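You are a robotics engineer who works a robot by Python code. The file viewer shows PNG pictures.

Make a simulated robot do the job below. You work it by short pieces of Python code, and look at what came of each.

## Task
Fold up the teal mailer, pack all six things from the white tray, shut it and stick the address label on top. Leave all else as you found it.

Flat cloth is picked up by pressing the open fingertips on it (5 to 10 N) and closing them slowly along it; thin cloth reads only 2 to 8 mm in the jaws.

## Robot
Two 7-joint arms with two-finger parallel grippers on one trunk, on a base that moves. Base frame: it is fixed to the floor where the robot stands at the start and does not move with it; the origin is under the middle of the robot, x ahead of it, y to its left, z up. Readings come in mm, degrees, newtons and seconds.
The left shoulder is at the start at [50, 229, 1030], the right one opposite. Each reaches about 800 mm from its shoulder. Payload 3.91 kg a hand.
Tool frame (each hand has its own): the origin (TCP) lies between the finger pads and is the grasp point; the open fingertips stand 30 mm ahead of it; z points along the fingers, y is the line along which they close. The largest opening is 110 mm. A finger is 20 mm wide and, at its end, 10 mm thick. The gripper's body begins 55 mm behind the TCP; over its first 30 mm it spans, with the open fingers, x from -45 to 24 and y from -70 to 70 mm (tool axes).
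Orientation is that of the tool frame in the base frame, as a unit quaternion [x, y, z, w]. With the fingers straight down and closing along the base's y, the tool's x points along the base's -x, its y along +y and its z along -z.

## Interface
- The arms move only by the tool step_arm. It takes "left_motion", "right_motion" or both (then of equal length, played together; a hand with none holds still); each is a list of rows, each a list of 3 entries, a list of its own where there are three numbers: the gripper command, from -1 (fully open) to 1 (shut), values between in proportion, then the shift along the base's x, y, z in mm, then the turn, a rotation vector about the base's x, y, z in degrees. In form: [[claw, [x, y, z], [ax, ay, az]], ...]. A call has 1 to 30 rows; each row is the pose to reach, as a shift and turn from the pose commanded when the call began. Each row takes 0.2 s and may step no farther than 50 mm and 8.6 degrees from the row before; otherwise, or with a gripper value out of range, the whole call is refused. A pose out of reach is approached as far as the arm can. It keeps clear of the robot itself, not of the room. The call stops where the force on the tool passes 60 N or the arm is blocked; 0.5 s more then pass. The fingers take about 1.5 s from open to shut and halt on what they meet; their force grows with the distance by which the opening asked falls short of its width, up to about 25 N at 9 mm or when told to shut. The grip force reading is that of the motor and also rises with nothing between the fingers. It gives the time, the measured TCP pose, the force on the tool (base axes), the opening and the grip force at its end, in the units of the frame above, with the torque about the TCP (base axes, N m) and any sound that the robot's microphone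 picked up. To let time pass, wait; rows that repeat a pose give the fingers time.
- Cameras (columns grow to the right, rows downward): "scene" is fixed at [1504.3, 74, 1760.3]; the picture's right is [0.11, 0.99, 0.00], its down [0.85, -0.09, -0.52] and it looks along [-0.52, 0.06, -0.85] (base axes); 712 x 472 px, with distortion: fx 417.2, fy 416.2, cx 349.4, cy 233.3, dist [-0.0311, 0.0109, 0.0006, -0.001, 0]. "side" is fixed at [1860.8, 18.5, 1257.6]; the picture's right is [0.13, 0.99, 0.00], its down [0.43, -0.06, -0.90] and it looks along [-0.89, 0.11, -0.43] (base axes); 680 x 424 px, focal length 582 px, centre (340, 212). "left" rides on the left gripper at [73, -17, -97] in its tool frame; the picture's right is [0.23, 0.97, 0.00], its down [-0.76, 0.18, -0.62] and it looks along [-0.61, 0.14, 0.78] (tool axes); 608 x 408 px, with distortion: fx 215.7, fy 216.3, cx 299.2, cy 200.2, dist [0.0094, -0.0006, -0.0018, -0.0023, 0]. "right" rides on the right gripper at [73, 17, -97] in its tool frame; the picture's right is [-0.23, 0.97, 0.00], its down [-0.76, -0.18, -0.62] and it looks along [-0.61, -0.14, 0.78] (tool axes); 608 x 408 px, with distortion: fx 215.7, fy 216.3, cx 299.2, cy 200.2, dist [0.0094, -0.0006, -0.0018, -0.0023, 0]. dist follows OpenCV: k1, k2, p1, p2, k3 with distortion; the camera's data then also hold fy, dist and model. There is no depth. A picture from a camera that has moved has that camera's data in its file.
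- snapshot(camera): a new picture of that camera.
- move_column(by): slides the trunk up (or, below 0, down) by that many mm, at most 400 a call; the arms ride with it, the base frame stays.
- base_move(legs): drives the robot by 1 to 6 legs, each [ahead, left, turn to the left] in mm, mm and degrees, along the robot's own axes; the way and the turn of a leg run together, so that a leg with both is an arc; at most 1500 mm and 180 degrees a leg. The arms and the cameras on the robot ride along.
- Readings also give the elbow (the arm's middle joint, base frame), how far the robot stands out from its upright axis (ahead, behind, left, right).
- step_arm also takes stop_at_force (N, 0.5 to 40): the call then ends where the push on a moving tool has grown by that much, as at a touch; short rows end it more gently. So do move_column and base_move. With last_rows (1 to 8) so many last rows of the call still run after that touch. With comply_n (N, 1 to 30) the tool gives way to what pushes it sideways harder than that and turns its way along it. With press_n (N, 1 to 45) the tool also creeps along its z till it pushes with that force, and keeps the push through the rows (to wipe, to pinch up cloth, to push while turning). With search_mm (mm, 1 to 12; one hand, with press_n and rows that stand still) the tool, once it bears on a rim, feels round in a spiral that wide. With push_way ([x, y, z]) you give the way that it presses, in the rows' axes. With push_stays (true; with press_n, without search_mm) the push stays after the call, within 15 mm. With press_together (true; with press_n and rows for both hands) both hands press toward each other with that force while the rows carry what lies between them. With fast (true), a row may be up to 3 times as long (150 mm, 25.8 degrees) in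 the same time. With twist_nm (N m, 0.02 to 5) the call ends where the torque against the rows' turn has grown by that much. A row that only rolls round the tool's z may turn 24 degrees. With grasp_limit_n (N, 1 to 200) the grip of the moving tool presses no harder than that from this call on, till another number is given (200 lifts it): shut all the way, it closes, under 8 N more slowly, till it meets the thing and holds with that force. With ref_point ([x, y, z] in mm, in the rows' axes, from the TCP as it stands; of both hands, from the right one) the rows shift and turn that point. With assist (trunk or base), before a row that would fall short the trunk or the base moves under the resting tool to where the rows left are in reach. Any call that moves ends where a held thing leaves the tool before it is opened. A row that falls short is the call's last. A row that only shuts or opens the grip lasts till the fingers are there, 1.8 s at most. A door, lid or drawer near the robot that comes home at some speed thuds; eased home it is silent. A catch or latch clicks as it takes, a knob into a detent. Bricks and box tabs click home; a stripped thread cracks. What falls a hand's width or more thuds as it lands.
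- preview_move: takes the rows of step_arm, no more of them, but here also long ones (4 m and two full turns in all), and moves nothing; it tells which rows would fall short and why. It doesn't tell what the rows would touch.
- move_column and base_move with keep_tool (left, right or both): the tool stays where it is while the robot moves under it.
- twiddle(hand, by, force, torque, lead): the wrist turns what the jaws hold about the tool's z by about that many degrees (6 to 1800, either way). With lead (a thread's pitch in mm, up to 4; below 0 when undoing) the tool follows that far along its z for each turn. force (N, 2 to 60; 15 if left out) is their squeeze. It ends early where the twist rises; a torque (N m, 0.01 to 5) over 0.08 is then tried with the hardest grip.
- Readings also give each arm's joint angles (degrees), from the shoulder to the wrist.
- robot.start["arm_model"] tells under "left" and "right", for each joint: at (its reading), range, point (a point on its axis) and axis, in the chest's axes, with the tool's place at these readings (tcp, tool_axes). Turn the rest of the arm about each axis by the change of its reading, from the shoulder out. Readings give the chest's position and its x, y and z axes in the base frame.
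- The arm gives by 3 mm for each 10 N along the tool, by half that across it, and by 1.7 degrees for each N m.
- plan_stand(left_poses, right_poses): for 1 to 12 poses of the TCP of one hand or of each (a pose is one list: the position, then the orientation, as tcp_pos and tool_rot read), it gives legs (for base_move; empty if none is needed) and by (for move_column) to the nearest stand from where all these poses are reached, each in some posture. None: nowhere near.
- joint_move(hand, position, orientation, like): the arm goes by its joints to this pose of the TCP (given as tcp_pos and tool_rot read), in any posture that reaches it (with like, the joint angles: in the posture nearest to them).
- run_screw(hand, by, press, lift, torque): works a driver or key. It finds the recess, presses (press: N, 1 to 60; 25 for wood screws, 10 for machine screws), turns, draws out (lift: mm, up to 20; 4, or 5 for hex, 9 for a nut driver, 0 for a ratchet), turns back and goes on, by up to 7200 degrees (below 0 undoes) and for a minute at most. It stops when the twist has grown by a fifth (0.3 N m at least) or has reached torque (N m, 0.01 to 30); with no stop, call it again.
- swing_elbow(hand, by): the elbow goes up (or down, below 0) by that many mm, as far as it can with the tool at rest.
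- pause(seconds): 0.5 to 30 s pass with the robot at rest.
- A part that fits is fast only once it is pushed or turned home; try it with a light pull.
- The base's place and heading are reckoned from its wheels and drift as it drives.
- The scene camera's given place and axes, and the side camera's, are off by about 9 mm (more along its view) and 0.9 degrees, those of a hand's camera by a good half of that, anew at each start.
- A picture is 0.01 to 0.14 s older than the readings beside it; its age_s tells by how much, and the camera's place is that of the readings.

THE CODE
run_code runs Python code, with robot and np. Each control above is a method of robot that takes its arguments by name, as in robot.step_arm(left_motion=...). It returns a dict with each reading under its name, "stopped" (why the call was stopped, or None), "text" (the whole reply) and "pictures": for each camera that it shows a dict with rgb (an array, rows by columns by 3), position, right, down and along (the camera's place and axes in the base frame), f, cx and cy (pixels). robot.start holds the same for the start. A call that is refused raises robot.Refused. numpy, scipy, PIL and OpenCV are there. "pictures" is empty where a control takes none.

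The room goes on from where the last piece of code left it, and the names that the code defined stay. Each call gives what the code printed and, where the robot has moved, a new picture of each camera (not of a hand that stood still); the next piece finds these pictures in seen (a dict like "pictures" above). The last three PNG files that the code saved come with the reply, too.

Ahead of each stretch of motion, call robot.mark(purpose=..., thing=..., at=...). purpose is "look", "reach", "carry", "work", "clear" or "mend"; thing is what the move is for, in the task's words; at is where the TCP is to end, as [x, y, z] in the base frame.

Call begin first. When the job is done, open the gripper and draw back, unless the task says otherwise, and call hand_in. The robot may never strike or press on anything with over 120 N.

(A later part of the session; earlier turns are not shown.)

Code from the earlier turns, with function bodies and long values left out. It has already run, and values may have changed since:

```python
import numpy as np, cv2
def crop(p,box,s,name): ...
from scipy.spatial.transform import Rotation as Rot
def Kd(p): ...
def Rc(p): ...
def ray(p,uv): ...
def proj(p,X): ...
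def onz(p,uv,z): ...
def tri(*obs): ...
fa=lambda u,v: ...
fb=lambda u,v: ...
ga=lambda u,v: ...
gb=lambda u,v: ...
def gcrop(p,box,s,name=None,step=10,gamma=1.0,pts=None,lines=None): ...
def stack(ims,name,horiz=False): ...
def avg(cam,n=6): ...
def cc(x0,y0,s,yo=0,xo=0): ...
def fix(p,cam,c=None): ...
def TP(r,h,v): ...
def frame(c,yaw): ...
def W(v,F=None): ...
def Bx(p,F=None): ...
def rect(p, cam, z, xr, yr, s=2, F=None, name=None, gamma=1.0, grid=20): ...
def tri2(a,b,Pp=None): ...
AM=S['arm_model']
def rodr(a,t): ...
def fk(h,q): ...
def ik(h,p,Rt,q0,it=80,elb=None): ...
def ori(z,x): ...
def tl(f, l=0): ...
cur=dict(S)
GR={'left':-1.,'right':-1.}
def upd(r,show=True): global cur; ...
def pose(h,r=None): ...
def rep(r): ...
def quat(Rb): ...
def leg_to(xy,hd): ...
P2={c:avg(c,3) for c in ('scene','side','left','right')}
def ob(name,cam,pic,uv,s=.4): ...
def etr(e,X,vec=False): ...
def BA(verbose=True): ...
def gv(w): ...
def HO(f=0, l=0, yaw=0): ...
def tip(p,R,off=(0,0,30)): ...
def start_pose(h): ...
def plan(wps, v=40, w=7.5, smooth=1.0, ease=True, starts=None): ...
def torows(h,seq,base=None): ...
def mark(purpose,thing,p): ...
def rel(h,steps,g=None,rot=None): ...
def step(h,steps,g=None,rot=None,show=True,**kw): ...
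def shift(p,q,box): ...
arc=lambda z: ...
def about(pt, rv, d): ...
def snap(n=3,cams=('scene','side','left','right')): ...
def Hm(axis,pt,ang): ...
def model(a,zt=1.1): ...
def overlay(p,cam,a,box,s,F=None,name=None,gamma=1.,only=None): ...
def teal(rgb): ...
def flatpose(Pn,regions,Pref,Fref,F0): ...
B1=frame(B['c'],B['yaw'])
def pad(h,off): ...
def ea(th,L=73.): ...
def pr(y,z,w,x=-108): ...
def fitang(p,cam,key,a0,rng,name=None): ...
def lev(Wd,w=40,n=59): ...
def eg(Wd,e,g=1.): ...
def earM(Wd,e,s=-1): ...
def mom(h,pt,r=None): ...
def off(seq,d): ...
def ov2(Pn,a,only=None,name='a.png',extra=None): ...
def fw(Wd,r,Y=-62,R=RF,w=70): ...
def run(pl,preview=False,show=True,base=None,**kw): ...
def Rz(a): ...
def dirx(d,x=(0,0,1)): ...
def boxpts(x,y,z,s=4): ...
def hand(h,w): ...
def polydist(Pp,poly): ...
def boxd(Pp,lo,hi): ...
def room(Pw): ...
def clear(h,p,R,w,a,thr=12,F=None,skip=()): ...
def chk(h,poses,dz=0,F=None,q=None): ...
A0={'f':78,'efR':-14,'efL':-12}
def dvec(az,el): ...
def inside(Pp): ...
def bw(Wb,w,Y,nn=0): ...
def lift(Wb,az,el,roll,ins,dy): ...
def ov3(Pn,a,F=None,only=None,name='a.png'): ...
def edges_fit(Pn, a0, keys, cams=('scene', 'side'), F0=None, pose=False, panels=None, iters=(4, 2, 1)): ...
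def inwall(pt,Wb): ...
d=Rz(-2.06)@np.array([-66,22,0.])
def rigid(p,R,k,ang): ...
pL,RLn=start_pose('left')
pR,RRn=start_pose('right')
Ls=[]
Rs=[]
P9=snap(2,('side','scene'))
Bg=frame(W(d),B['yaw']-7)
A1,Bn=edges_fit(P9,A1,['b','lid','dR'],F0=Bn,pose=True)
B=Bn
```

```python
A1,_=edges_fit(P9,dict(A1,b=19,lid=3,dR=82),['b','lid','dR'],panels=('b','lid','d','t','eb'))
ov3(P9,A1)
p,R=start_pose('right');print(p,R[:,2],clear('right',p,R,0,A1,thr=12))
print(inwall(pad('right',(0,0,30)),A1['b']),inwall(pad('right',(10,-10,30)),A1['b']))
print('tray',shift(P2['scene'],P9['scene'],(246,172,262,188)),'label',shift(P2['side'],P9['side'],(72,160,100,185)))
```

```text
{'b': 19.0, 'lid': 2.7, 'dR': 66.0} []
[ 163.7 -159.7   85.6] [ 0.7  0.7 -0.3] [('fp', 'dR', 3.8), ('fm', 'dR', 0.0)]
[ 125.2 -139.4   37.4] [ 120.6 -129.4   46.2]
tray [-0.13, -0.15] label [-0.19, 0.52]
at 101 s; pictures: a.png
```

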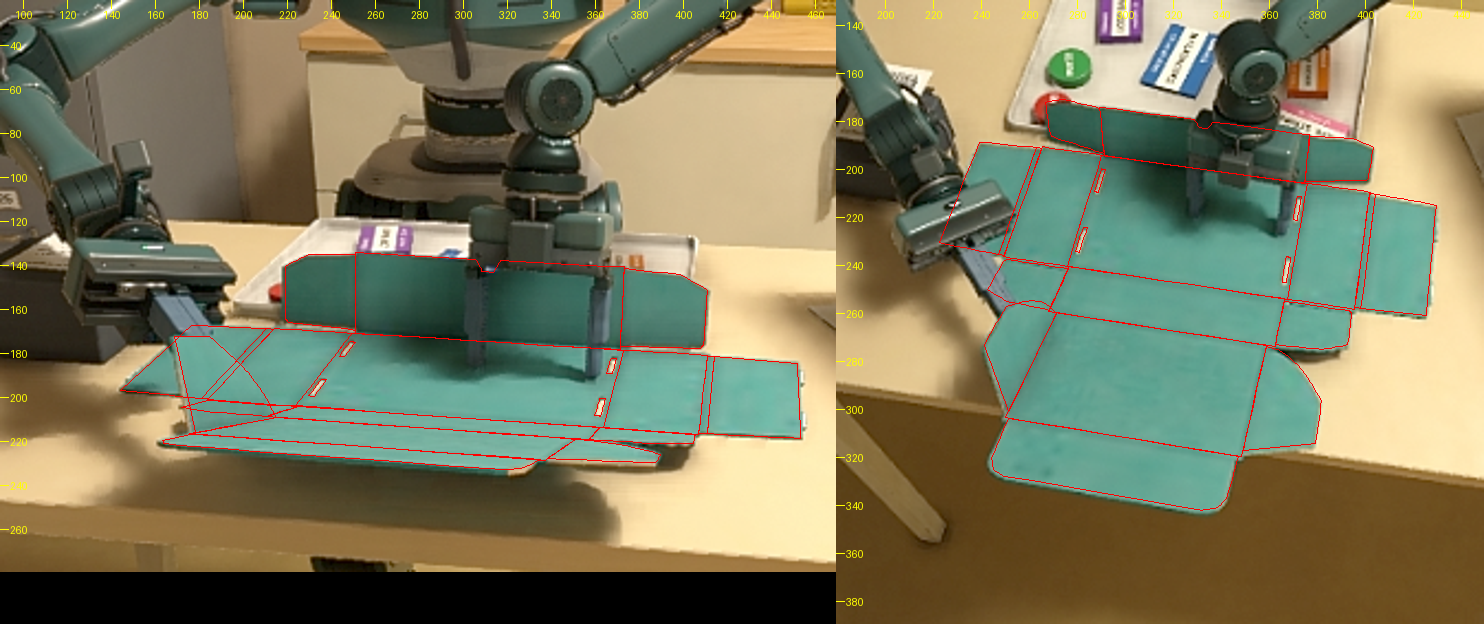

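```python
def dustM(b,l,dl,s=-1): return Hm([0,-1,0],[78,0,1.1],b)@Hm([0,-1,0],[152.5,0,1.1],l)@Hm([s,0,0],[0,111*s,1.1],dl)
def dgrasp(gam,sg,w=150,o=52,s=-1):
    g=np.radians(gam);dz=np.array([np.sin(g),-s*np.cos(g),0]);dx=sg*np.array([np.cos(g),s*np.sin(g),0])
    G=np.eye(4);G[:3,:3]=ori(dz,dx);G[:3,3]=[78+w,s*(111+o),1.1];return G
def dg(G,b,l,dl,g=1.,s=-1):
    M=dustM(b,l,dl,s)@G;return (M[:3,3],M[:3,:3],g)
seq=[(8,1,58),(25,3,52),(45,4,40),(65,5,22),(85,5,0),(100,5,-18),(115,6,-32),(132,8,-44),(148,10,-50)]
for gam in(22,):
  for sg in(1,-1):
    G=dgrasp(gam,sg);print('gam',gam,'sg',sg)
    q=None
    for k in seq:
        p_,R_,_=dg(G,*k);print(k,np.round(R_[:,2],2).tolist(),[c for c in clear('right',p_,R_,2,dict(A0,b=k[0],lid=k[1],dR=k[2]),thr=12) if not(c[0] in('fp','fm') and c[1]=='dR')])
    q0=np.array([70,25,-80,50,-90,50,20 if sg>0 else -150])
    q=chk('right',[dg(G,*k) for k in seq],q=q0)
```

```text
gam 22 sg 1
(8, 1, 58) [0.49, 0.49, -0.72] []
(25, 3, 52) [0.67, 0.57, -0.47] []
(45, 4, 40) [0.7, 0.71, -0.11] []
(65, 5, 22) [0.45, 0.86, 0.23] [('wrist', 'lblock', -19.7)]
(85, 5, 0) [-0.0, 0.93, 0.37] []
(100, 5, -18) [-0.37, 0.88, 0.29] []
(115, 6, -32) [-0.61, 0.79, 0.07] []
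(132, 8, -44) [-0.7, 0.67, -0.25] []
(148, 10, -50) [-0.61, 0.6, -0.52] []
[ 219. -139.   67.] q [ 75.  21. -77.  46. -92.  43.  30.] err 0.0 reach 577 elbO [-273. -335.  234.] {}
[ 193. -143.  104.] q [  71.   34.  -80.   72. -113.   23.   48.] err 0.0 reach 517 elbO [-304. -405.  227.] {}
[ 155. -151.  133.] q [  60.   42.  -72.   83. -131.    0.   50.] err 0.0 reach 484 elbO [-345. -441.  192.] {'lblock': 80}
[ 117. -159.  146.] q [  64.   44.  -87.   75. -139.  -39.   52.] err 0.0 reach 509 elbO [-342. -446.  206.] {'lblock': 26}
[  84. -163.  151.] q [  67.   34.  -93.   51. -154.  -77.   57.] err 0.0 reach 568 elbO [-311. -401.  203.] {'table': 80, 'lblock': 29}
[  61. -160.  152.] q [  71.   20.  -96.   24. -164. -106.   56.] err 0.0 reach 605 elbO [-280. -329.  207.] {'lblock': 58}
[  31. -155.  148.] q [  77.   16. -113.   22. -164. -115.   43.] err 1.3 reach 607 elbO [-267. -309.  236.] {}
[  -6. -148.  133.] q [  94.   18. -140.   46. -164. -103.   20.] err 0.2 reach 577 elbO [-261. -326.  316.] {}
[ -40. -144.  106.] q [ 103.   20. -147.   66. -164.  -83.    5.] err 31.5 reach 534 elbO [-269. -340.  360.] {}
gam 22 sg -1
(8, 1, 58) [0.49, 0.49, -0.72] []
(25, 3, 52) [0.67, 0.57, -0.47] []
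(45, 4, 40) [0.7, 0.71, -0.11] []
(65, 5, 22) [0.45, 0.86, 0.23] [('wrist', 'lblock', -20.9)]
(85, 5, 0) [-0.0, 0.93, 0.37] []
(100, 5, -18) [-0.37, 0.88, 0.29] []
(115, 6, -32) [-0.61, 0.79, 0.07] []
(132, 8, -44) [-0.7, 0.67, -0.25] []
(148, 10, -50) [-0.61, 0.6, -0.52] []
[ 219. -139.   67.] q [  75.   21.  -77.   46.  -92.   43. -150.] err 0.0 reach 577 elbO [-273. -335.  234.] {}
[ 193. -143.  104.] q [  71.   34.  -80.   72. -114.   23. -132.] err 0.0 reach 517 elbO [-304. -404.  227.] {}
[ 155. -151.  133.] q [  60.   42.  -72.   83. -131.    0. -130.] err 0.0 reach 484 elbO [-345. -441.  192.] {'lblock': 80}
[ 117. -159.  146.] q [  64.   44.  -87.   75. -139.  -39. -128.] err 0.0 reach 509 elbO [-343. -446.  205.] {'lblock': 26}
[  84. -163.  151.] q [  67.   34.  -92.   51. -154.  -77. -123.] err 0.0 reach 567 elbO [-312. -401.  203.] {'table': 80, 'lblock': 29}
[  61. -160.  152.] q [  71.   20.  -96.   24. -164. -106. -124.] err 0.0 reach 605 elbO [-280. -330.  208.] {'lblock': 58}
[  31. -155.  148.] q [  78.   16. -114.   22. -164. -115. -137.] err 1.2 reach 607 elbO [-267. -309.  236.] {}
[  -6. -148.  133.] q [  94.   18. -140.   46. -164. -103. -160.] err 0.2 reach 577 elbO [-261. -326.  316.] {}
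[ -40. -144.  106.] q [ 103.   19. -147.   65. -164.  -83. -172.] err 32.8 reach 536 elbO [-269. -337.  360.] {}
at 101 s; pictures: none, as the robot has not moved
```

```python
G=dgrasp(12,1,w=135,o=48)
seq=[(8,1,60),(25,3,68),(45,4,75),(60,2,78),(80,-20,80),(100,-42,80),(120,-63,80),(135,-79,80),(149,-94,80)]
for k in seq:
    p_,R_,_=dg(G,*k);print(k,np.round(R_[:,2],2).tolist(),[c for c in clear('right',p_,R_,2,dict(A0,b=k[0],lid=k[1],dR=k[2]),thr=14) if not(c[0] in('fp','fm') and c[1]=='dR')])
q=chk('right',[dg(G,*k) for k in seq],q=[75,21,-77,46,-92,43,30])
pL,RLn=start_pose('left');print(pL)
for k in seq[4:]: print(k,clear('left',pL,RLn,90,dict(A0,b=k[0],lid=k[1],dR=k[2]),thr=14,skip=('bot','oL')))
def hh(pl_,pr_,wl,wr):
    from scipy.spatial import cKDTree
    a=np.concatenate(list(hand('left',wl).values()))@pl_[1].T+pl_[0];b=np.concatenate(list(hand('right',wr).values()))@pr_[1].T+pr_[0]
    return round(cKDTree(a).query(b)[0].min(),1)
print([hh((pL,RLn),dg(G,*k),90,2) for k in seq])
```

```text
(8, 1, 60) [0.34, 0.49, -0.8] []
(25, 3, 68) [0.61, 0.37, -0.7] []
(45, 4, 75) [0.85, 0.25, -0.46] []
(60, 2, 78) [0.94, 0.2, -0.27] []
(80, -20, 80) [0.94, 0.17, -0.3] []
(100, -42, 80) [0.93, 0.17, -0.33] []
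(120, -63, 80) [0.92, 0.17, -0.35] []
(135, -79, 80) [0.91, 0.17, -0.37] []
(149, -94, 80) [0.91, 0.17, -0.38] []
[ 205. -135.   62.] q [ 76.  16. -76.  38. -86.  54.  22.] err 0.0 reach 590 elbO [-266. -312.  243.] {}
[ 178. -129.  100.] q [  81.   29.  -89.   72. -117.   42.   57.] err 0.0 reach 517 elbO [-282. -378.  267.] {}
[ 135. -123.  130.] q [  79.   34.  -91.   94. -160.   53.   88.] err 0.1 reach 444 elbO [-295. -401.  256.] {}
[ 102. -121.  141.] q [ 116.   10. -147.  103. -164.   60.  146.] err 11.0 reach 412 elbO [-280. -288.  431.] {}
[  80. -119.  150.] q [ 119.   11. -147.  108. -164.   63.  146.] err 0.0 reach 390 elbO [-285. -292.  442.] {}
[  57. -119.  151.] q [ 120.   11. -146.  113. -161.   65.  146.] err 0.0 reach 370 elbO [-290. -294.  450.] {}
[  34. -119.  142.] q [ 120.   11. -145.  117. -161.   68.  147.] err 0.0 reach 353 elbO [-289. -291.  449.] {}
[  20. -119.  130.] q [ 119.   10. -145.  119. -161.   70.  148.] err 0.0 reach 345 elbO [-286. -288.  443.] {}
[  10. -119.  116.] q [ 117.   10. -145.  119. -162.   72.  149.] err 0.0 reach 342 elbO [-281. -285.  434.] {}
[-16.8  57.1  33.4]
(80, -20, 80) [('fp', 'table', 1.9), ('fm', 'table', 1.9)]
(100, -42, 80) [('fp', 'table', 1.9), ('fm', 'table', 1.9)]
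(120, -63, 80) [('fp', 'table', 1.9), ('fm', 'table', 1.9)]
(135, -79, 80) [('fp', 'table', 1.9), ('fm', 'table', 1.9)]
(149, -94, 80) [('fp', 'table', 1.9), ('fm', 'table', 1.9)]
[np.float64(206.0), np.float64(155.9), np.float64(103.2), np.float64(82.6), np.float64(74.3), np.float64(69.7), np.float64(68.8), np.float64(70.0), np.float64(69.7)]
at 101 s; pictures: none, as the robot has not moved
```

```python
P10=snap(3)
stack([gcrop(P10['side'],(60,0,560,330),2.0,step=20,gamma=.7),gcrop(P10['scene'],(140,60,540,420),2.0,step=20,gamma=.7)],'a.png',True)
stack([gcrop(P10['left'],(0,0,608,408),1.4,step=50,gamma=.8),gcrop(P10['right'],(0,0,608,408),1.4,step=50,gamma=.8)],'b.png',True)
print({k:v for k,v in cur.items() if k not in('pictures','text')})
print(A1,B)
```

```text
{'stopped': None, 'time': 101.1, 'left_tcp_pos': [881.6, 139.9, 853.4], 'left_tool_rot': [0.181, 0.977, -0.021, 0.113], 'left_force': [4.8, -2.2, 18.2], 'left_wrist_torque': [-0.05, -0.1, 0.13], 'left_grip_width': 89.7, 'left_gripper_force': 0.1, 'left_joint angles': [101.9, 22.5, -123.0, 92.8, -91.8, 54.0, -121.3], 'left_elbow': [746.6, 405.3, 1179.6], 'right_tcp_pos': [995.1, -118.3, 905.6], 'right_tool_rot': [0.743, 0.296, 0.596, -0.072], 'right_force': [-0.4, -1.6, -2.3], 'right_wrist_torque': [-0.06, 0.03, -0.03], 'right_grip_width': 0.1, 'right_gripper_force': 19.6, 'right_joint angles': [61.4, 40.6, -75.6, 77.8, -101.2, 7.3, -23.9], 'right_elbow': [565.7, -324.5, 1010.4], 'trunk travel left (down, up)': [-349.0, 154.0], 'robot x, y, heading': [362.4, 125.9, -8.4], 'stands out': [694.0, 295.0, 403.0, 485.0], 'chest position': [360.5, 125.9, 1129.0], 'chest axes': [[0.9888, -0.1492, 0.0008], [0.1492, 0.9888, 0.0006], [-0.0009, -0.0005, 1.0]], 'arm_model': {'left': {'at': [97.38, 41.8, -67.55, 102.81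, -77.57, 115.16, -115.09], 'range': [[-66.0, 170.0], [-23.0, 147.0], [-147.0, 147.0], [2.0, 144.0], [-164.0, 164.0], [-115.0, 115.0], [-172.0, 172.0]], 'point': [[50.0, 164.6, 0.0], [50.0, 229.0, 0.0], [118.8, 291.0, 8.9], [290.4, 421.9, 38.8], [344.2, 353.1, 83.5], [422.5, 185.9, 170.3], [422.5, 185.9, 115.3]], 'axis': [[0.0, -1.0, 0.0], [-0.1284, 0.0, 0.9917], [-0.7393, -0.6666, -0.0957], [0.3711, -0.2847, -0.8839], [-0.3841, 0.8196, -0.4252], [0.9055, 0.4243, 0.0], [0.0, 0.0001, 1.0]], 'slides': [False, False, False, False, False, False, False], 'tcp': [422.5, 185.9, -19.7], 'tool_axes': [[-1.0, -0.0003, 0.0], [-0.0003, 1.0, -0.0001], [0.0, -0.0001, -1.0]]}, 'right': {'at': [94.84, 39.46, -64.4, 110.66, -75.29, 115.16, -104.65], 'range': [[-66.0, 170.0], [-23.0, 147.0], [-147.0, 147.0], [2.0, 144.0], [-164.0, 164.0], [-115.0, 115.0], [-172.0, 172.0]], 'point': [[50.0, -164.6, 0.0], [50.0, -229.0, 0.0], [121.5, -288.1, 6.1], [299.2, -412.1, 29.8], [339.3, -335.0, 75.2], [386.0, -156.3, 161.9], [386.0, -156.3, 106.9]], 'axis': [[0.0, -1.0, 0.0], [0.0843, 0.0, -0.9964], [0.7694, -0.6355, 0.0651], [-0.3496, -0.3336, 0.8755], [0.2289, 0.8757, 0.4251], [-0.9675, 0.2529, 0.0], [0.0, 0.0, -1.0]], 'slides': [False, False, False, False, False, False, False], 'tcp': [386.0, -156.4, -28.1], 'tool_axes': [[-1.0, -0.0001, 0.0], [-0.0001, 1.0, 0.0], [0.0, 0.0, -1.0]]}}, 'stops so far': 1, 'stopped in leg 1': "the robot was blocked (the scanner: something stands in the base's way); the commanded pose is now the measured one", "left joints allow a turn about the tool's z of": [50.0, -290.0], "right joints allow a turn about the tool's z of": [250.0, -220.0], 'left_mean force': [0.68, 4.23, 30.99], 'left_still pressing with': 32, 'right_mean force': [-1.38, -3.52, -1.83], 'stopped in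 row 8 (right hand)': "the force on the tool changed by as much as was asked; the commanded pose now lies on the row's line, as far along as the tool got", 'stopped in row 7 (right hand)': "the force on the tool changed by as much as was asked; the commanded pose now lies on the row's line, as far along as the tool got", 'stopped in row 4 (right hand)': "the force on the tool changed by as much as was asked; the commanded pose now lies on the row's line, as far along as the tool got", 'stopped in row 6 (right hand)': "the force on the tool changed by as much as was asked; the commanded pose now lies on the row's line, as far along as the tool got", 'right_still pressing with': 14, 'stopped in row 11 (right hand)': 'the held thing left the tool; the commanded pose is now the measured one'}
{'f': 78, 'efR': -14, 'efL': -12, 'b': 19.00898986997995, 'lid': 2.7454895181414347, 'dR': 65.95060469825864} {'c': array([882. ,  80.4, 820. ]), 'R': array([[ 1. ,  0.3,  0. ],
       [-0.3,  1. , -0. ],
       [-0. ,  0. ,  1. ]]), 'yaw': np.float64(-16.050458227994707)}
at 101 s; pictures: a.png, b.png
```

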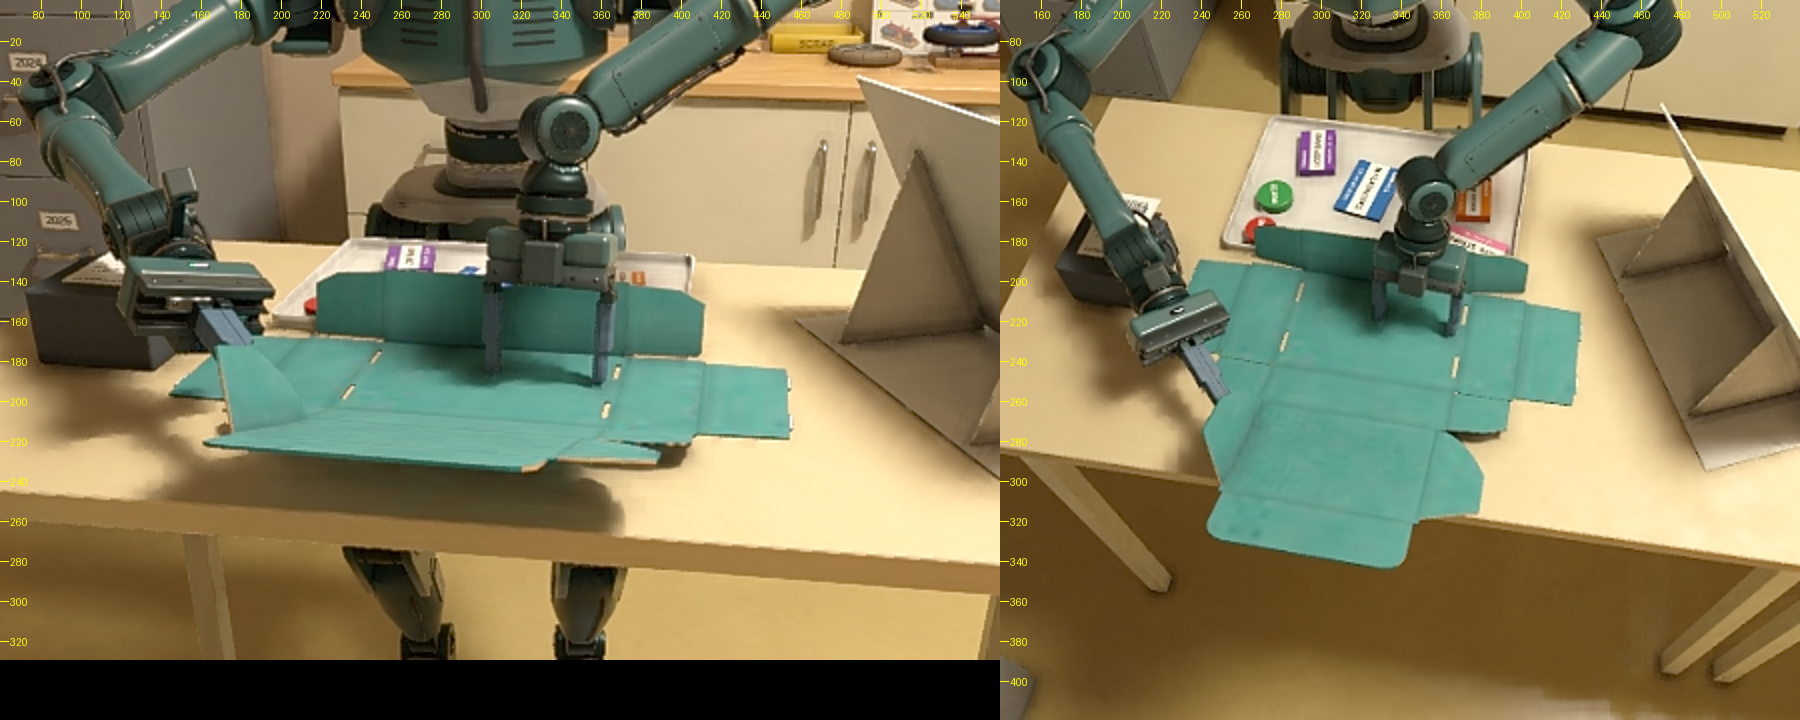

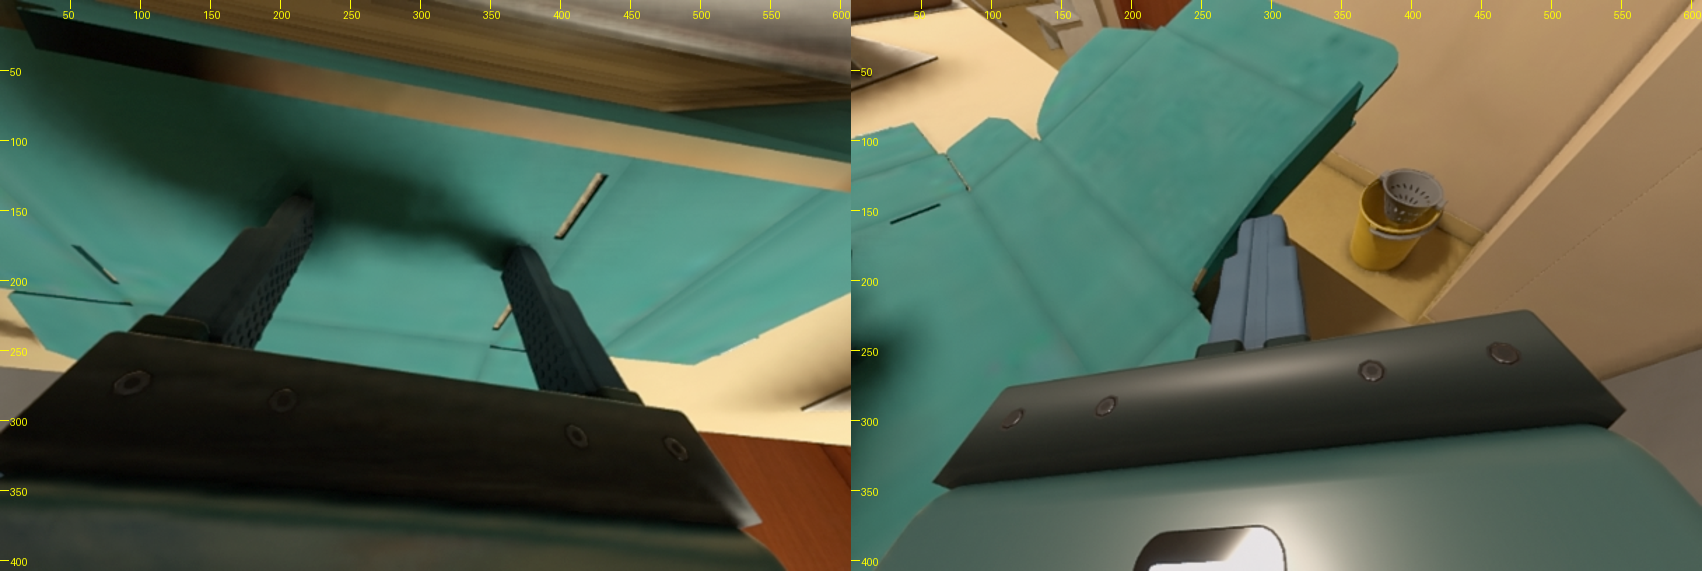

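```python
def zpath(G,keys):
    return [dg(G,b,L-b,d) for b,L,d in keys]
p0,R0=start_pose('right')
G=dgrasp(14,1,w=138,o=40)
for keys in ([(8,9,55),(25,22,58),(45,35,62),(65,45,65),(85,50,65),(105,54,65),(125,55,65),(149,55,65)],):
    ps=zpath(G,keys)
    g0=dg(G,8,1,40)
    pre=(g0[0]-55*g0[1][:,2],g0[1],gv(60))
    rows=[(p0-30*R0[:,2]+[0,-15,15],R0,gv(20)),pre,g0]+ps
    r=run({'right':rows},preview=True)
    chk('right',rows)
    for (b,L,d),p in zip([(8,9,40)]+keys,[g0]+ps):
        print(b,L,d,clear('right',p[0],p[1],3,{**A0,'b':b,'lid':L-b,'dR':d},skip=('dR',)),hh(start_pose('left'),p,90,3))
```

```text
11 right hand would fall short: row 9, 10, 11 (row 9: joint 5 at its end (1 is at the shoulder); short by 31.0 mm and 4.0 degrees; another posture of the arm reaches the last pose; with assist the robot looks for a place from which the rows are in reach)
[ 143. -195.  109.] q [  60.   49.  -73.   87. -103.    9.  -21.] err 0.1 reach 471 elbO [-363. -468.  206.] {'lblock': 86}
[ 192. -183.   79.] q [ 69.  29. -67.  47. -66.  51.   6.] err 0.1 reach 575 elbO [-296. -380.  215.] {}
[ 210. -142.   47.] q [ 70.  16. -65.  28. -64.  52.  -3.] err 0.1 reach 602 elbO [-275. -313.  211.] {}
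[ 209. -134.   54.] q [ 75.  17. -79.  37. -77.  49.  17.] err 0.0 reach 591 elbO [-268. -317.  237.] {}
[ 192. -132.   88.] q [ 79.  29. -89.  63. -94.  35.  39.] err 0.0 reach 541 elbO [-282. -376.  257.] {}
[ 162. -130.  119.] q [  83.   35.  -94.   83. -130.   33.   71.] err 0.0 reach 485 elbO [-296. -408.  273.] {}
[ 129. -128.  139.] q [  78.   39.  -89.   96. -155.   42.   86.] err 0.0 reach 436 elbO [-310. -426.  258.] {}
[  98. -128.  147.] q [  56.   38.  -63.  105. -164.   51.   71.] err 0.2 reach 402 elbO [-342. -424.  174.] {}
[  67. -128.  146.] q [  25.   18.  -23.  112. -164.   59.   30.] err 21.6 reach 374 elbO [-403. -388.   80.] {'table': 80, 'lblock': 84}
[  42. -128.  135.] q [  11.   -9.   -4.  116. -164.   60.   -4.] err 21.3 reach 356 elbO [-474. -269.   12.] {'table': 12, 'lblock': 94, 'tray': 61}
[  21. -128.  112.] q [   5.  -23.    2.  119. -164.   57.  -22.] err 15.6 reach 346 elbO [-524. -132.   26.] {'table': 32, 'tray': 21}
8 9 40 [('fp', 'lid', 8.1), ('fm', 'lid', 7.8)] 228.2
8 9 55 [('fp', 'lid', 7.9), ('fm', 'lid', 7.7)] 210.3
25 22 58 [('fp', 'lid', 7.9), ('fm', 'lid', 7.6)] 181.7
45 35 62 [('fp', 'lid', 7.8), ('fm', 'lid', 7.6)] 148.3
65 45 65 [('fp', 'lid', 7.8), ('fm', 'lid', 7.6)] 121.5
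85 50 65 [('fp', 'lid', 7.8), ('fm', 'lid', 7.6)] 105.4
105 54 65 [('fp', 'lid', 7.8), ('fm', 'lid', 7.6)] 95.0
125 55 65 [('fp', 'lid', 7.8), ('fm', 'lid', 7.6)] 94.0
149 55 65 [('fp', 'lid', 7.8), ('fm', 'lid', 7.6)] 94.3
at 101 s; pictures: scene, side
```

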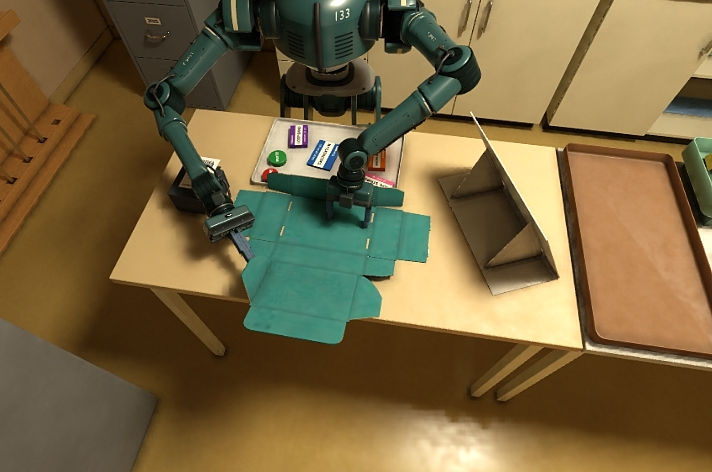

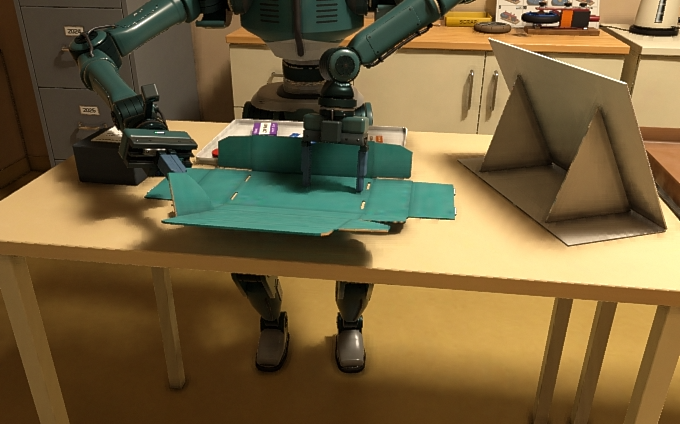

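```python
def ike(h,p,Rt,q0,ez,it=120):
    lo,hi=np.array(AM[h]['range']).T;q=np.array(q0,float)
    for _ in range(it):
        x,R,pts,axs=fk(h,q)
        e=np.r_[p-x,200*Rot.from_matrix(Rt@R.T).as_rotvec(),.05*(ez-pts[3][2])]
        Je=np.cross(axs,pts[3]-pts)[:,2];Je[3:]=0
        J=np.vstack([np.cross(axs,x-pts).T,200*axs.T,.05*Je])
        dq=np.degrees(np.linalg.solve(J.T@J+12*np.eye(7),J.T@e))
        if np.abs(dq).max()<.02: break
        dq*=min(1,10/max(1e-9,np.abs(dq).max()));q=q+dq;q[3]=max(q[3],2)
    return q,np.linalg.norm(e[:6]),pts
def chke(h,poses,ez=240,dz=0,F=None,q=None,sub=4,pr=True):
    q=np.array(cur[h+'_joint angles'] if q is None else q);ch=np.array(cur['chest position'])+[0,0,dz];Rch=np.array(cur['chest axes']).T;F=F or B
    lo,hi=np.array(AM[h]['range']).T;prev=None;worst=999
    for p,R,*_ in poses:
        for a in (np.arange(1,sub+1)/sub if prev else [1]):
            pp,RR=(p,R) if not prev else (prev[0]+(p-prev[0])*a,Rot.from_rotvec(a*Rot.from_matrix(R@prev[1].T).as_rotvec()).as_matrix()@prev[1])
            q,e,pts=ike(h,Rch.T@(W(pp,F)-ch),Rch.T@F['R']@RR,q,820+ez-ch[2])
        prev=(p,R)
        el,wr=ch+Rch@pts[3],ch+Rch@pts[5];L=np.r_[np.linspace(ch+Rch@pts[1],el,15),np.linspace(el,wr,15)];rm=room(L)
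        m=min((q-lo).min(),(hi-q).min());worst=min(worst,m)
        if pr: print(np.round(p),'q',q.round(),'!'*(m<3),'err',round(e,1),'reach',round(np.linalg.norm(pts[5]-pts[1])),'elbO',Bx(el,B1).round(),{k:round(v.min()) for k,v in rm.items() if v.min()<100})
    return q
for gam,dl,Le in ((12,45,55),(12,55,55),(12,45,45)):
    G=dgrasp(gam,1,w=135,o=40)
    keys=[(8,9,50),(25,20,50),(45,30,dl),(65,38,dl),(85,Le-10,dl),(105,Le-4,dl),(125,Le,dl),(149,Le,dl)]
    print(gam,dl,Le);ps=zpath(G,keys)
    chke('right',[(p0,R0)]+ps,240)
    print([ (b,[c for c in clear('right',p[0],p[1],3,{**A0,'b':b,'lid':L-b,'dR':d},thr=20,skip=('dR','lid'))],hh(start_pose('left'),p,90,3)) for (b,L,d),p in zip(keys,ps)])
```

```text
12 45 55
Traceback (most recent call last):
  File "code65", line 29, in <module>
    chke('right',[(p0,R0)]+ps,240)
    ~~~~^^^^^^^^^^^^^^^^^^^^^^^^^^
  File "code65", line 23, in chke
    if pr: print(np.round(p),'q',q.round(),'!'*(m<3),'err',round(e,1),'reach',round(np.linalg.norm(pts[5]-pts[1])),'elbO',Bx(el,B1).round(),{k:round(v.min()) for k,v in rm.items() if v.min()<100})
                                           ~~~^^~~~~
TypeError: can't multiply sequence by non-int of type 'numpy.bool'
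at 101 s; pictures: none, as the robot has not moved
```

```python
def chke(h,poses,ez=240,dz=0,F=None,q=None,sub=4,pr=True):
    q=np.array(cur[h+'_joint angles'] if q is None else q);ch=np.array(cur['chest position'])+[0,0,dz];Rch=np.array(cur['chest axes']).T;F=F or B
    lo,hi=np.array(AM[h]['range']).T;prev=None
    for p,R,*_ in poses:
        for a in (np.arange(1,sub+1)/sub if prev else [1]):
            pp,RR=(p,R) if not prev else (prev[0]+(p-prev[0])*a,Rot.from_rotvec(a*Rot.from_matrix(R@prev[1].T).as_rotvec()).as_matrix()@prev[1])
            q,e,pts=ike(h,Rch.T@(W(pp,F)-ch),Rch.T@F['R']@RR,q,820+ez-ch[2])
        prev=(np.array(p,float),R)
        el,wr=ch+Rch@pts[3],ch+Rch@pts[5];L=np.r_[np.linspace(ch+Rch@pts[1],el,15),np.linspace(el,wr,15)];rm=room(L)
        m=min((q-lo).min(),(hi-q).min())
        if pr: print(np.round(p).astype(int).tolist(),'q',q.round().astype(int).tolist(),'!!' if m<3 else '','err',round(e,1),'reach',round(np.linalg.norm(pts[5]-pts[1])),'elbO',Bx(el,B1).round().astype(int).tolist(),{k:round(v.min()) for k,v in rm.items() if v.min()<100})
    return q
for gam,dl,Le in ((12,45,55),(12,55,55),(12,45,45)):
    G=dgrasp(gam,1,w=135,o=40)
    keys=[(8,9,50),(25,20,50),(45,30,dl),(65,38,dl),(85,Le-10,dl),(105,Le-4,dl),(125,Le,dl),(149,Le,dl)]
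    print(gam,dl,Le);ps=zpath(G,keys)
    chke('right',[(p0,R0)]+ps,240)
    print([ (b,[c for c in clear('right',p[0],p[1],3,{**A0,'b':b,'lid':L-b,'dR':d},thr=20,skip=('dR','lid'))],float(hh(start_pose('left'),p,90,3))) for (b,L,d),p in zip(keys,ps)])
```

```text
12 45 55
[164, -160, 86] q [70, 42, -90, 78, -186, 1, 69] !! err 0.1 reach 499 elbO [-326, -436, 226] {'lblock': 65}
[207, -137, 51] q [76, 17, -84, 33, -62, 49, 8]  err 0.0 reach 596 elbO [-267, -317, 240] {}
[192, -137, 82] q [75, 29, -82, 57, -77, 37, 20]  err 0.0 reach 555 elbO [-286, -375, 240] {}
[169, -139, 109] q [74, 37, -83, 72, -80, 25, 20]  err 0.0 reach 517 elbO [-307, -416, 240] {}
[140, -139, 128] q [73, 43, -83, 85, -103, 19, 38]  err 0.0 reach 476 elbO [-326, -442, 240] {}
[107, -139, 138] q [71, 48, -84, 96, -134, 16, 65]  err 0.0 reach 437 elbO [-344, -462, 240] {}
[75, -139, 138] q [70, 51, -87, 105, -168, 17, 94] !! err 0.0 reach 404 elbO [-358, -476, 240] {}
[47, -139, 128] q [70, 53, -92, 111, -193, 21, 114] !! err 0.0 reach 380 elbO [-367, -484, 240] {'lblock': 100}
[26, -139, 105] q [70, 54, -98, 113, -205, 24, 126] !! err 0.0 reach 370 elbO [-369, -486, 240] {'lblock': 78}
[(8, [('fp', 'table', 19.6)], 217.2), (25, [], 196.1), (45, [], 180.8), (65, [], 160.4), (85, [], 143.2), (105, [], 133.1), (125, [], 129.8), (149, [], 117.0)]
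12 55 55
[164, -160, 86] q [70, 42, -90, 78, -186, 1, 69] !! err 0.1 reach 499 elbO [-326, -436, 226] {'lblock': 65}
[207, -137, 51] q [76, 17, -84, 33, -62, 49, 8]  err 0.0 reach 596 elbO [-267, -317, 240] {}
[192, -137, 82] q [75, 29, -82, 57, -77, 37, 20]  err 0.0 reach 555 elbO [-286, -375, 240] {}
[167, -134, 112] q [74, 35, -80, 76, -108, 34, 44]  err 0.0 reach 504 elbO [-303, -408, 240] {}
[137, -134, 132] q [73, 41, -80, 90, -128, 32, 61]  err 0.0 reach 461 elbO [-320, -433, 240] {}
[104, -134, 141] q [72, 45, -82, 101, -148, 32, 77]  err 0.0 reach 420 elbO [-335, -453, 240] {}
[71, -134, 141] q [71, 49, -86, 109, -167, 34, 92] !! err 0.0 reach 385 elbO [-347, -466, 240] {}
[43, -134, 130] q [71, 50, -92, 115, -182, 38, 103] !! err 0.0 reach 362 elbO [-354, -473, 240] {}
[22, -134, 108] q [72, 51, -98, 117, -191, 40, 111] !! err 0.0 reach 351 elbO [-355, -474, 240] {}
[(8, [('fp', 'table', 19.6)], 217.2), (25, [], 196.1), (45, [], 167.4), (65, [], 145.0), (85, [], 126.0), (105, [], 114.7), (125, [], 113.4), (149, [], 113.7)]
12 45 45
[164, -160, 86] q [70, 42, -90, 78, -186, 1, 69] !! err 0.1 reach 499 elbO [-326, -436, 226] {'lblock': 65}
[207, -137, 51] q [76, 17, -84, 33, -62, 49, 8]  err 0.0 reach 596 elbO [-267, -317, 240] {}
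[192, -137, 82] q [75, 29, -82, 57, -77, 37, 20]  err 0.0 reach 555 elbO [-286, -375, 240] {}
[169, -139, 109] q [74, 37, -83, 72, -80, 25, 20]  err 0.0 reach 517 elbO [-307, -416, 240] {}
[140, -139, 128] q [73, 43, -83, 85, -103, 19, 38]  err 0.0 reach 476 elbO [-326, -442, 240] {}
[118, -139, 133] q [72, 45, -81, 91, -107, 23, 45]  err 0.0 reach 456 elbO [-335, -452, 240] {}
[86, -139, 134] q [71, 50, -83, 101, -132, 20, 66]  err 0.0 reach 420 elbO [-351, -470, 240] {}
[58, -139, 125] q [70, 52, -87, 107, -157, 19, 88]  err 0.0 reach 393 elbO [-362, -480, 240] {}
[37, -139, 102] q [70, 53, -93, 110, -174, 20, 104] !! err 0.0 reach 381 elbO [-367, -484, 240] {'lblock': 96}
[(8, [('fp', 'table', 19.6)], 217.2), (25, [], 196.1), (45, [], 180.8), (65, [], 160.4), (85, [], 151.9), (105, [], 137.6), (125, [], 131.6), (149, [], 121.2)]
at 101 s; pictures: none, as the robot has not moved
```

```python
ch=np.array(cur['chest position']);Rch=np.array(cur['chest axes']).T
def ev(h,p,R,q,ez):
    q,e,pts=ike(h,Rch.T@(W(p)-ch),Rch.T@B['R']@R,q,820+ez-ch[2])
    el,wr=ch+Rch@pts[3],ch+Rch@pts[5];L=np.r_[np.linspace(el,wr,15),np.linspace(wr,W(p-110*R[:,2]),5)];rm=room(L)
    return q,e,np.linalg.norm(pts[5]-pts[1]),rm['lblock'].min()
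for gam,w,o in((12,135,40),(7,118,36),(4,112,34)):
    G=dgrasp(gam,1,w=w,o=o);p,R,_=dg(G,8,1,45);q,e,rc,bl=ev('right',p,R,[76,17,-84,33,-62,49,8],220);print('G',gam,w,o,'start reach',round(rc),round(e,1))
    for Le in(40,47,55):
        s=''
        for dl in(30,36,42,50):
            p,R,_=dg(G,147,Le-147,dl)
            for ez in(190,230):
                q,e,rc,bl=ev('right',p,R,[70,53,-93,110,-150,20,80],ez)
                s+=f' [{q[4]:.0f},{q[5]:.0f},b{bl:.0f}]'
            s+=' |'
        print('  L',Le,s)
```

```text
G 12 135 40 start reach 600 0.0
  L 40  [-241,-10,b62] [-176,-6,b62] | [-111,13,b79] [-133,5,b79] | [-134,21,b95] [-149,15,b95] | [-147,33,b112] [-154,29,b118] |
  L 47  [-217,-6,b56] [-127,-7,b56] | [-135,8,b71] [-206,6,b71] | [-155,17,b86] [-179,15,b87] | [-163,31,b101] [-172,29,b106] |
  L 55  [-148,-6,b47] [-107,-13,b47] | [-202,6,b59] [-239,12,b59] | [-187,16,b73] [-208,19,b73] | [-184,30,b88] [-193,31,b91] |
G 7 118 36 start reach 600 0.0
  L 40  [-244,-15,b61] [-207,-9,b61] | [-101,17,b77] [-102,9,b77] | [-124,24,b94] [-132,17,b94] | [-139,35,b111] [-144,30,b116] |
  L 47  [-236,-10,b54] [-166,-6,b54] | [-115,11,b69] [-154,4,b69] | [-141,19,b85] [-161,15,b85] | [-154,32,b100] [-162,29,b105] |
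  L 55  [-198,-5,b45] [-121,-9,b45] | [-155,6,b59] [-227,8,b59] | [-170,16,b72] [-195,16,b72] | [-174,30,b87] [-184,30,b90] |
G 4 112 34 start reach 604 0.0
  L 40  [-246,-19,b62] [-218,-12,b62] | [-96,20,b79] [-91,12,b79] | [-118,26,b95] [-122,18,b95] | [-134,37,b113] [-137,30,b117] |
  L 47  [-242,-13,b56] [-196,-7,b56] | [-106,14,b71] [-118,6,b71] | [-132,21,b87] [-147,15,b87] | [-148,33,b102] [-155,29,b107] |
  L 55  [-225,-7,b47] [-141,-7,b47] | [-130,8,b61] [-205,5,b61] | [-157,17,b75] [-182,15,b75] | [-167,30,b89] [-177,29,b92] |
at 101 s; pictures: none, as the robot has not moved
```

```python
G=dgrasp(7,1,w=118,o=36)
g0=dg(G,8,1,42);Rg=g0[1];pre=g0[0]-62*Rg[:,2]
print(g0[0],pre,Rg[:,2])
mid=Rot.from_rotvec(.3*Rot.from_matrix(Rg@R0.T).as_rotvec()).as_matrix()@R0
wp=[(tip([176,-176,70],mid),mid,1.),(pre,Rg,gv(50))]
pl=plan({'right':wp},v=22,w=6)
for p,R,g in pl['right']: print(p.round(),(p+30*R[:,2]).round(),round(g,2),clear('right',p,R,55*(1-g),{**A0,'b':8,'lid':1,'dR':33},thr=10))
chk('right',wp)
run(pl,preview=True)
```

```text
[ 191.  -137.8   42.1] [ 177.1 -183.5   81.6] [ 0.2  0.7 -0.6]
[ 163. -164.   85.] [ 183. -144.   76.] 1.0 []
[ 162. -173.   85.] [ 181. -153.   74.] 1.0 []
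[ 160. -182.   84.] [ 179. -162.   73.] 1.0 []
[ 159. -190.   84.] [ 178. -170.   71.] 1.0 []
[ 159. -194.   83.] [ 177. -174.   69.] 0.96 []
[ 161. -194.   83.] [ 178. -174.   68.] 0.86 []
[ 163. -193.   83.] [ 179. -173.   67.] 0.77 []
[ 165. -191.   83.] [ 179. -171.   66.] 0.67 []
[ 167. -190.   83.] [ 180. -170.   65.] 0.58 []
[ 169. -189.   82.] [ 181. -168.   64.] 0.48 []
[ 171. -188.   82.] [ 182. -167.   64.] 0.39 []
[ 173. -186.   82.] [ 182. -165.   63.] 0.29 []
[ 175. -185.   82.] [ 183. -163.   63.] 0.2 []
[ 176. -184.   82.] [ 184. -162.   63.] 0.12 []
[ 177. -183.   82.] [ 184. -161.   62.] 0.09 []
[ 158. -196.   83.] q [ 63.  44. -73.  78. -88.  22. -15.] err 0.0 reach 498 elbO [-346. -450.  207.] {'lblock': 94}
[ 177. -183.   82.] q [ 72.  29. -70.  45. -64.  58.   6.] err 0.1 reach 579 elbO [-290. -377.  228.] {}
15 every row is in reach
at 101 s; pictures: scene, side
```

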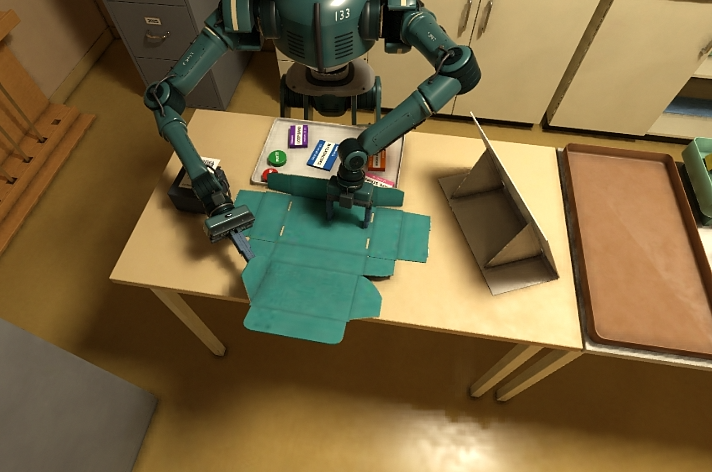

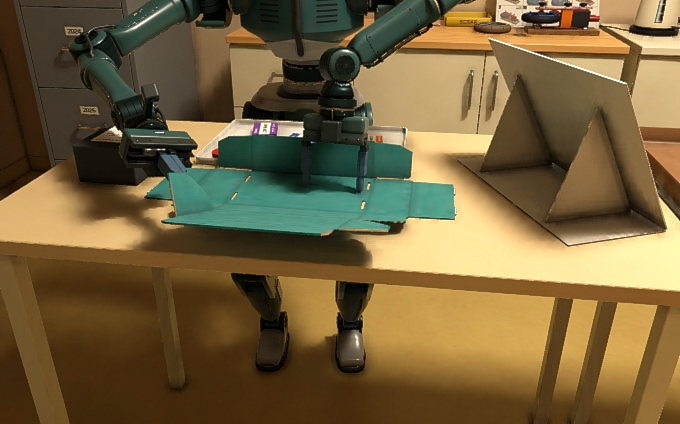

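```python
mark('reach','teal mailer (right dust flap, as a handle for the back wall)',g0[0])
r=run(plan({'right':wp},v=18,w=6))
Pn=snap(3,('scene','side','right'))
a,F=edges_fit(Pn,{**A0,'b':8,'lid':1,'dR':33},['b','lid','dR'])
stack([overlay(Pn['side'],'side',a,(90,60,470,280),2.2,gamma=.7),overlay(Pn['right'],'right',a,(0,0,608,408),1.6,gamma=.8)],'a.png',True)
```

```text
t 105.5 stopped: None
  left box [-17.   57.1  33.4] z [0.23, -0.02, -0.97] x [-0.97, 0.08, -0.23] F [ 5.1 -1.  19. ] w 89.7 gf 0.0 elb [-220.  275.  360.] q [102, 22, -123, 93, -92, 54, -121]
  right box [ 176.2 -185.3   83.9] z [0.23, 0.74, -0.64] x [0.97, -0.09, 0.24] F [0.6 0.3 0.7] w 50.3 gf 0.0 elb [-148. -419.  226.] q [72, 29, -71, 46, -64, 58, 7]
  > right joints allow a turn about the tool's z of: [170.0, -180.0]
  > chest position: [360.2, 126.0, 1129.5]
  > stops so far: 1
{'b': 5.2, 'lid': -3.0, 'dR': 32.9} []
at 106 s; pictures: scene, right, side, a.png
```

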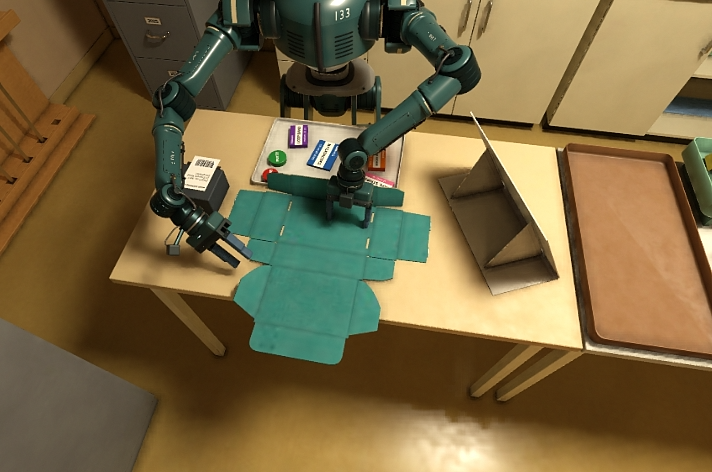

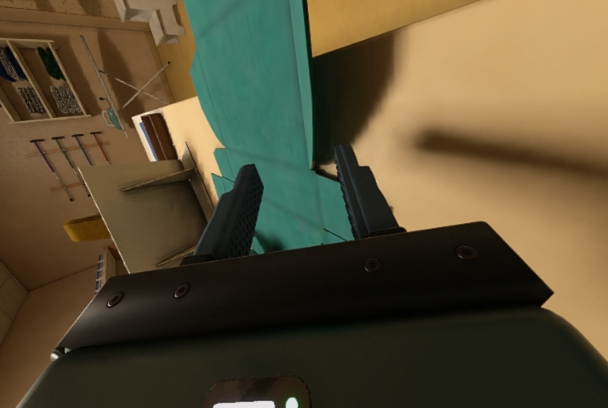

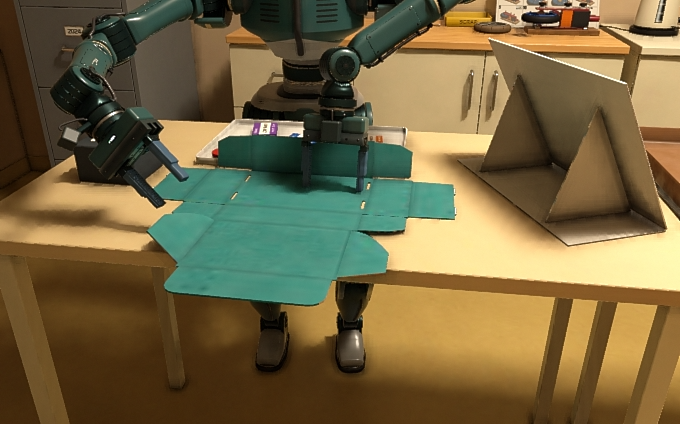

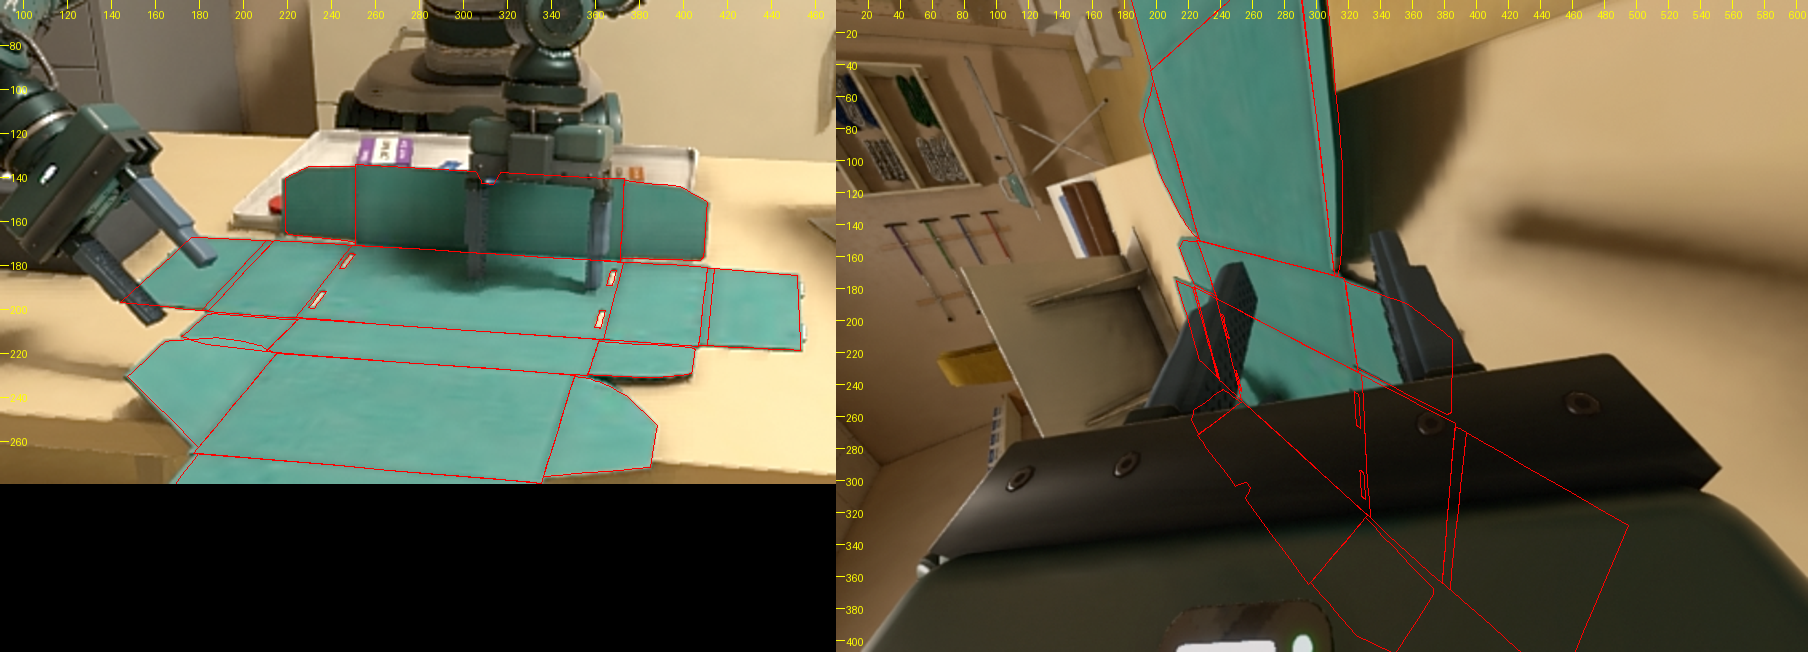

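```python
A1=dict(a)
G=dgrasp(7,1,w=118,o=38)
g0=dg(G,7.5,-2.5,42);Rg=g0[1]
wp=[(g0[0]-50*Rg[:,2]+[0,0,-1],Rg,gv(34)),(g0[0]-25*Rg[:,2],Rg,gv(24)),(g0[0],Rg,gv(18))]
pl=plan({'right':wp},v=16,w=6)
rows=[(p,R,gv(32) if i<3 else gv(19)) for i,(p,R,g) in enumerate(pl['right'])]
for p,R,g in rows: print(p.round(),round(55*(1-g)),clear('right',p,R,55*(1-g),A1,thr=7))
chk('right',wp)
keys=[(20,12,44),(40,24,44),(60,33,44),(80,39,43),(100,43,42),(120,46,42),(135,47,42),(147,47,42)]
run({'right':rows+zpath(G,keys)},preview=True)
```

```text
[ 179. -181.   79.] 32 []
[ 184. -172.   69.] 32 [('fp', 'dR', 4.7)]
[ 187. -162.   60.] 32 [('fp', 'dR', 2.5)]
[ 190. -151.   50.] 19 [('fp', 'dR', 0.0)]
[ 192. -143.   43.] 19 [('fp', 'dR', 0.0)]
[ 193. -139.   40.] 19 [('fp', 'dR', 0.0), ('fp', 'table', 4.3)]
[ 184. -176.   71.] q [ 73.  22. -70.  33. -62.  63.   4.] err 0.0 reach 596 elbO [-277. -345.  232.] {}
[ 188. -158.   56.] q [ 73.  17. -70.  26. -62.  63.   0.] err 0.2 reach 603 elbO [-271. -317.  229.] {}
[ 193. -139.   40.] q [ 75.   7. -69.   7. -61.  66.  -8.] err 1.0 reach 611 elbO [-262. -262.  235.] {}
14 every row is in reach
at 106 s; pictures: scene, side
```

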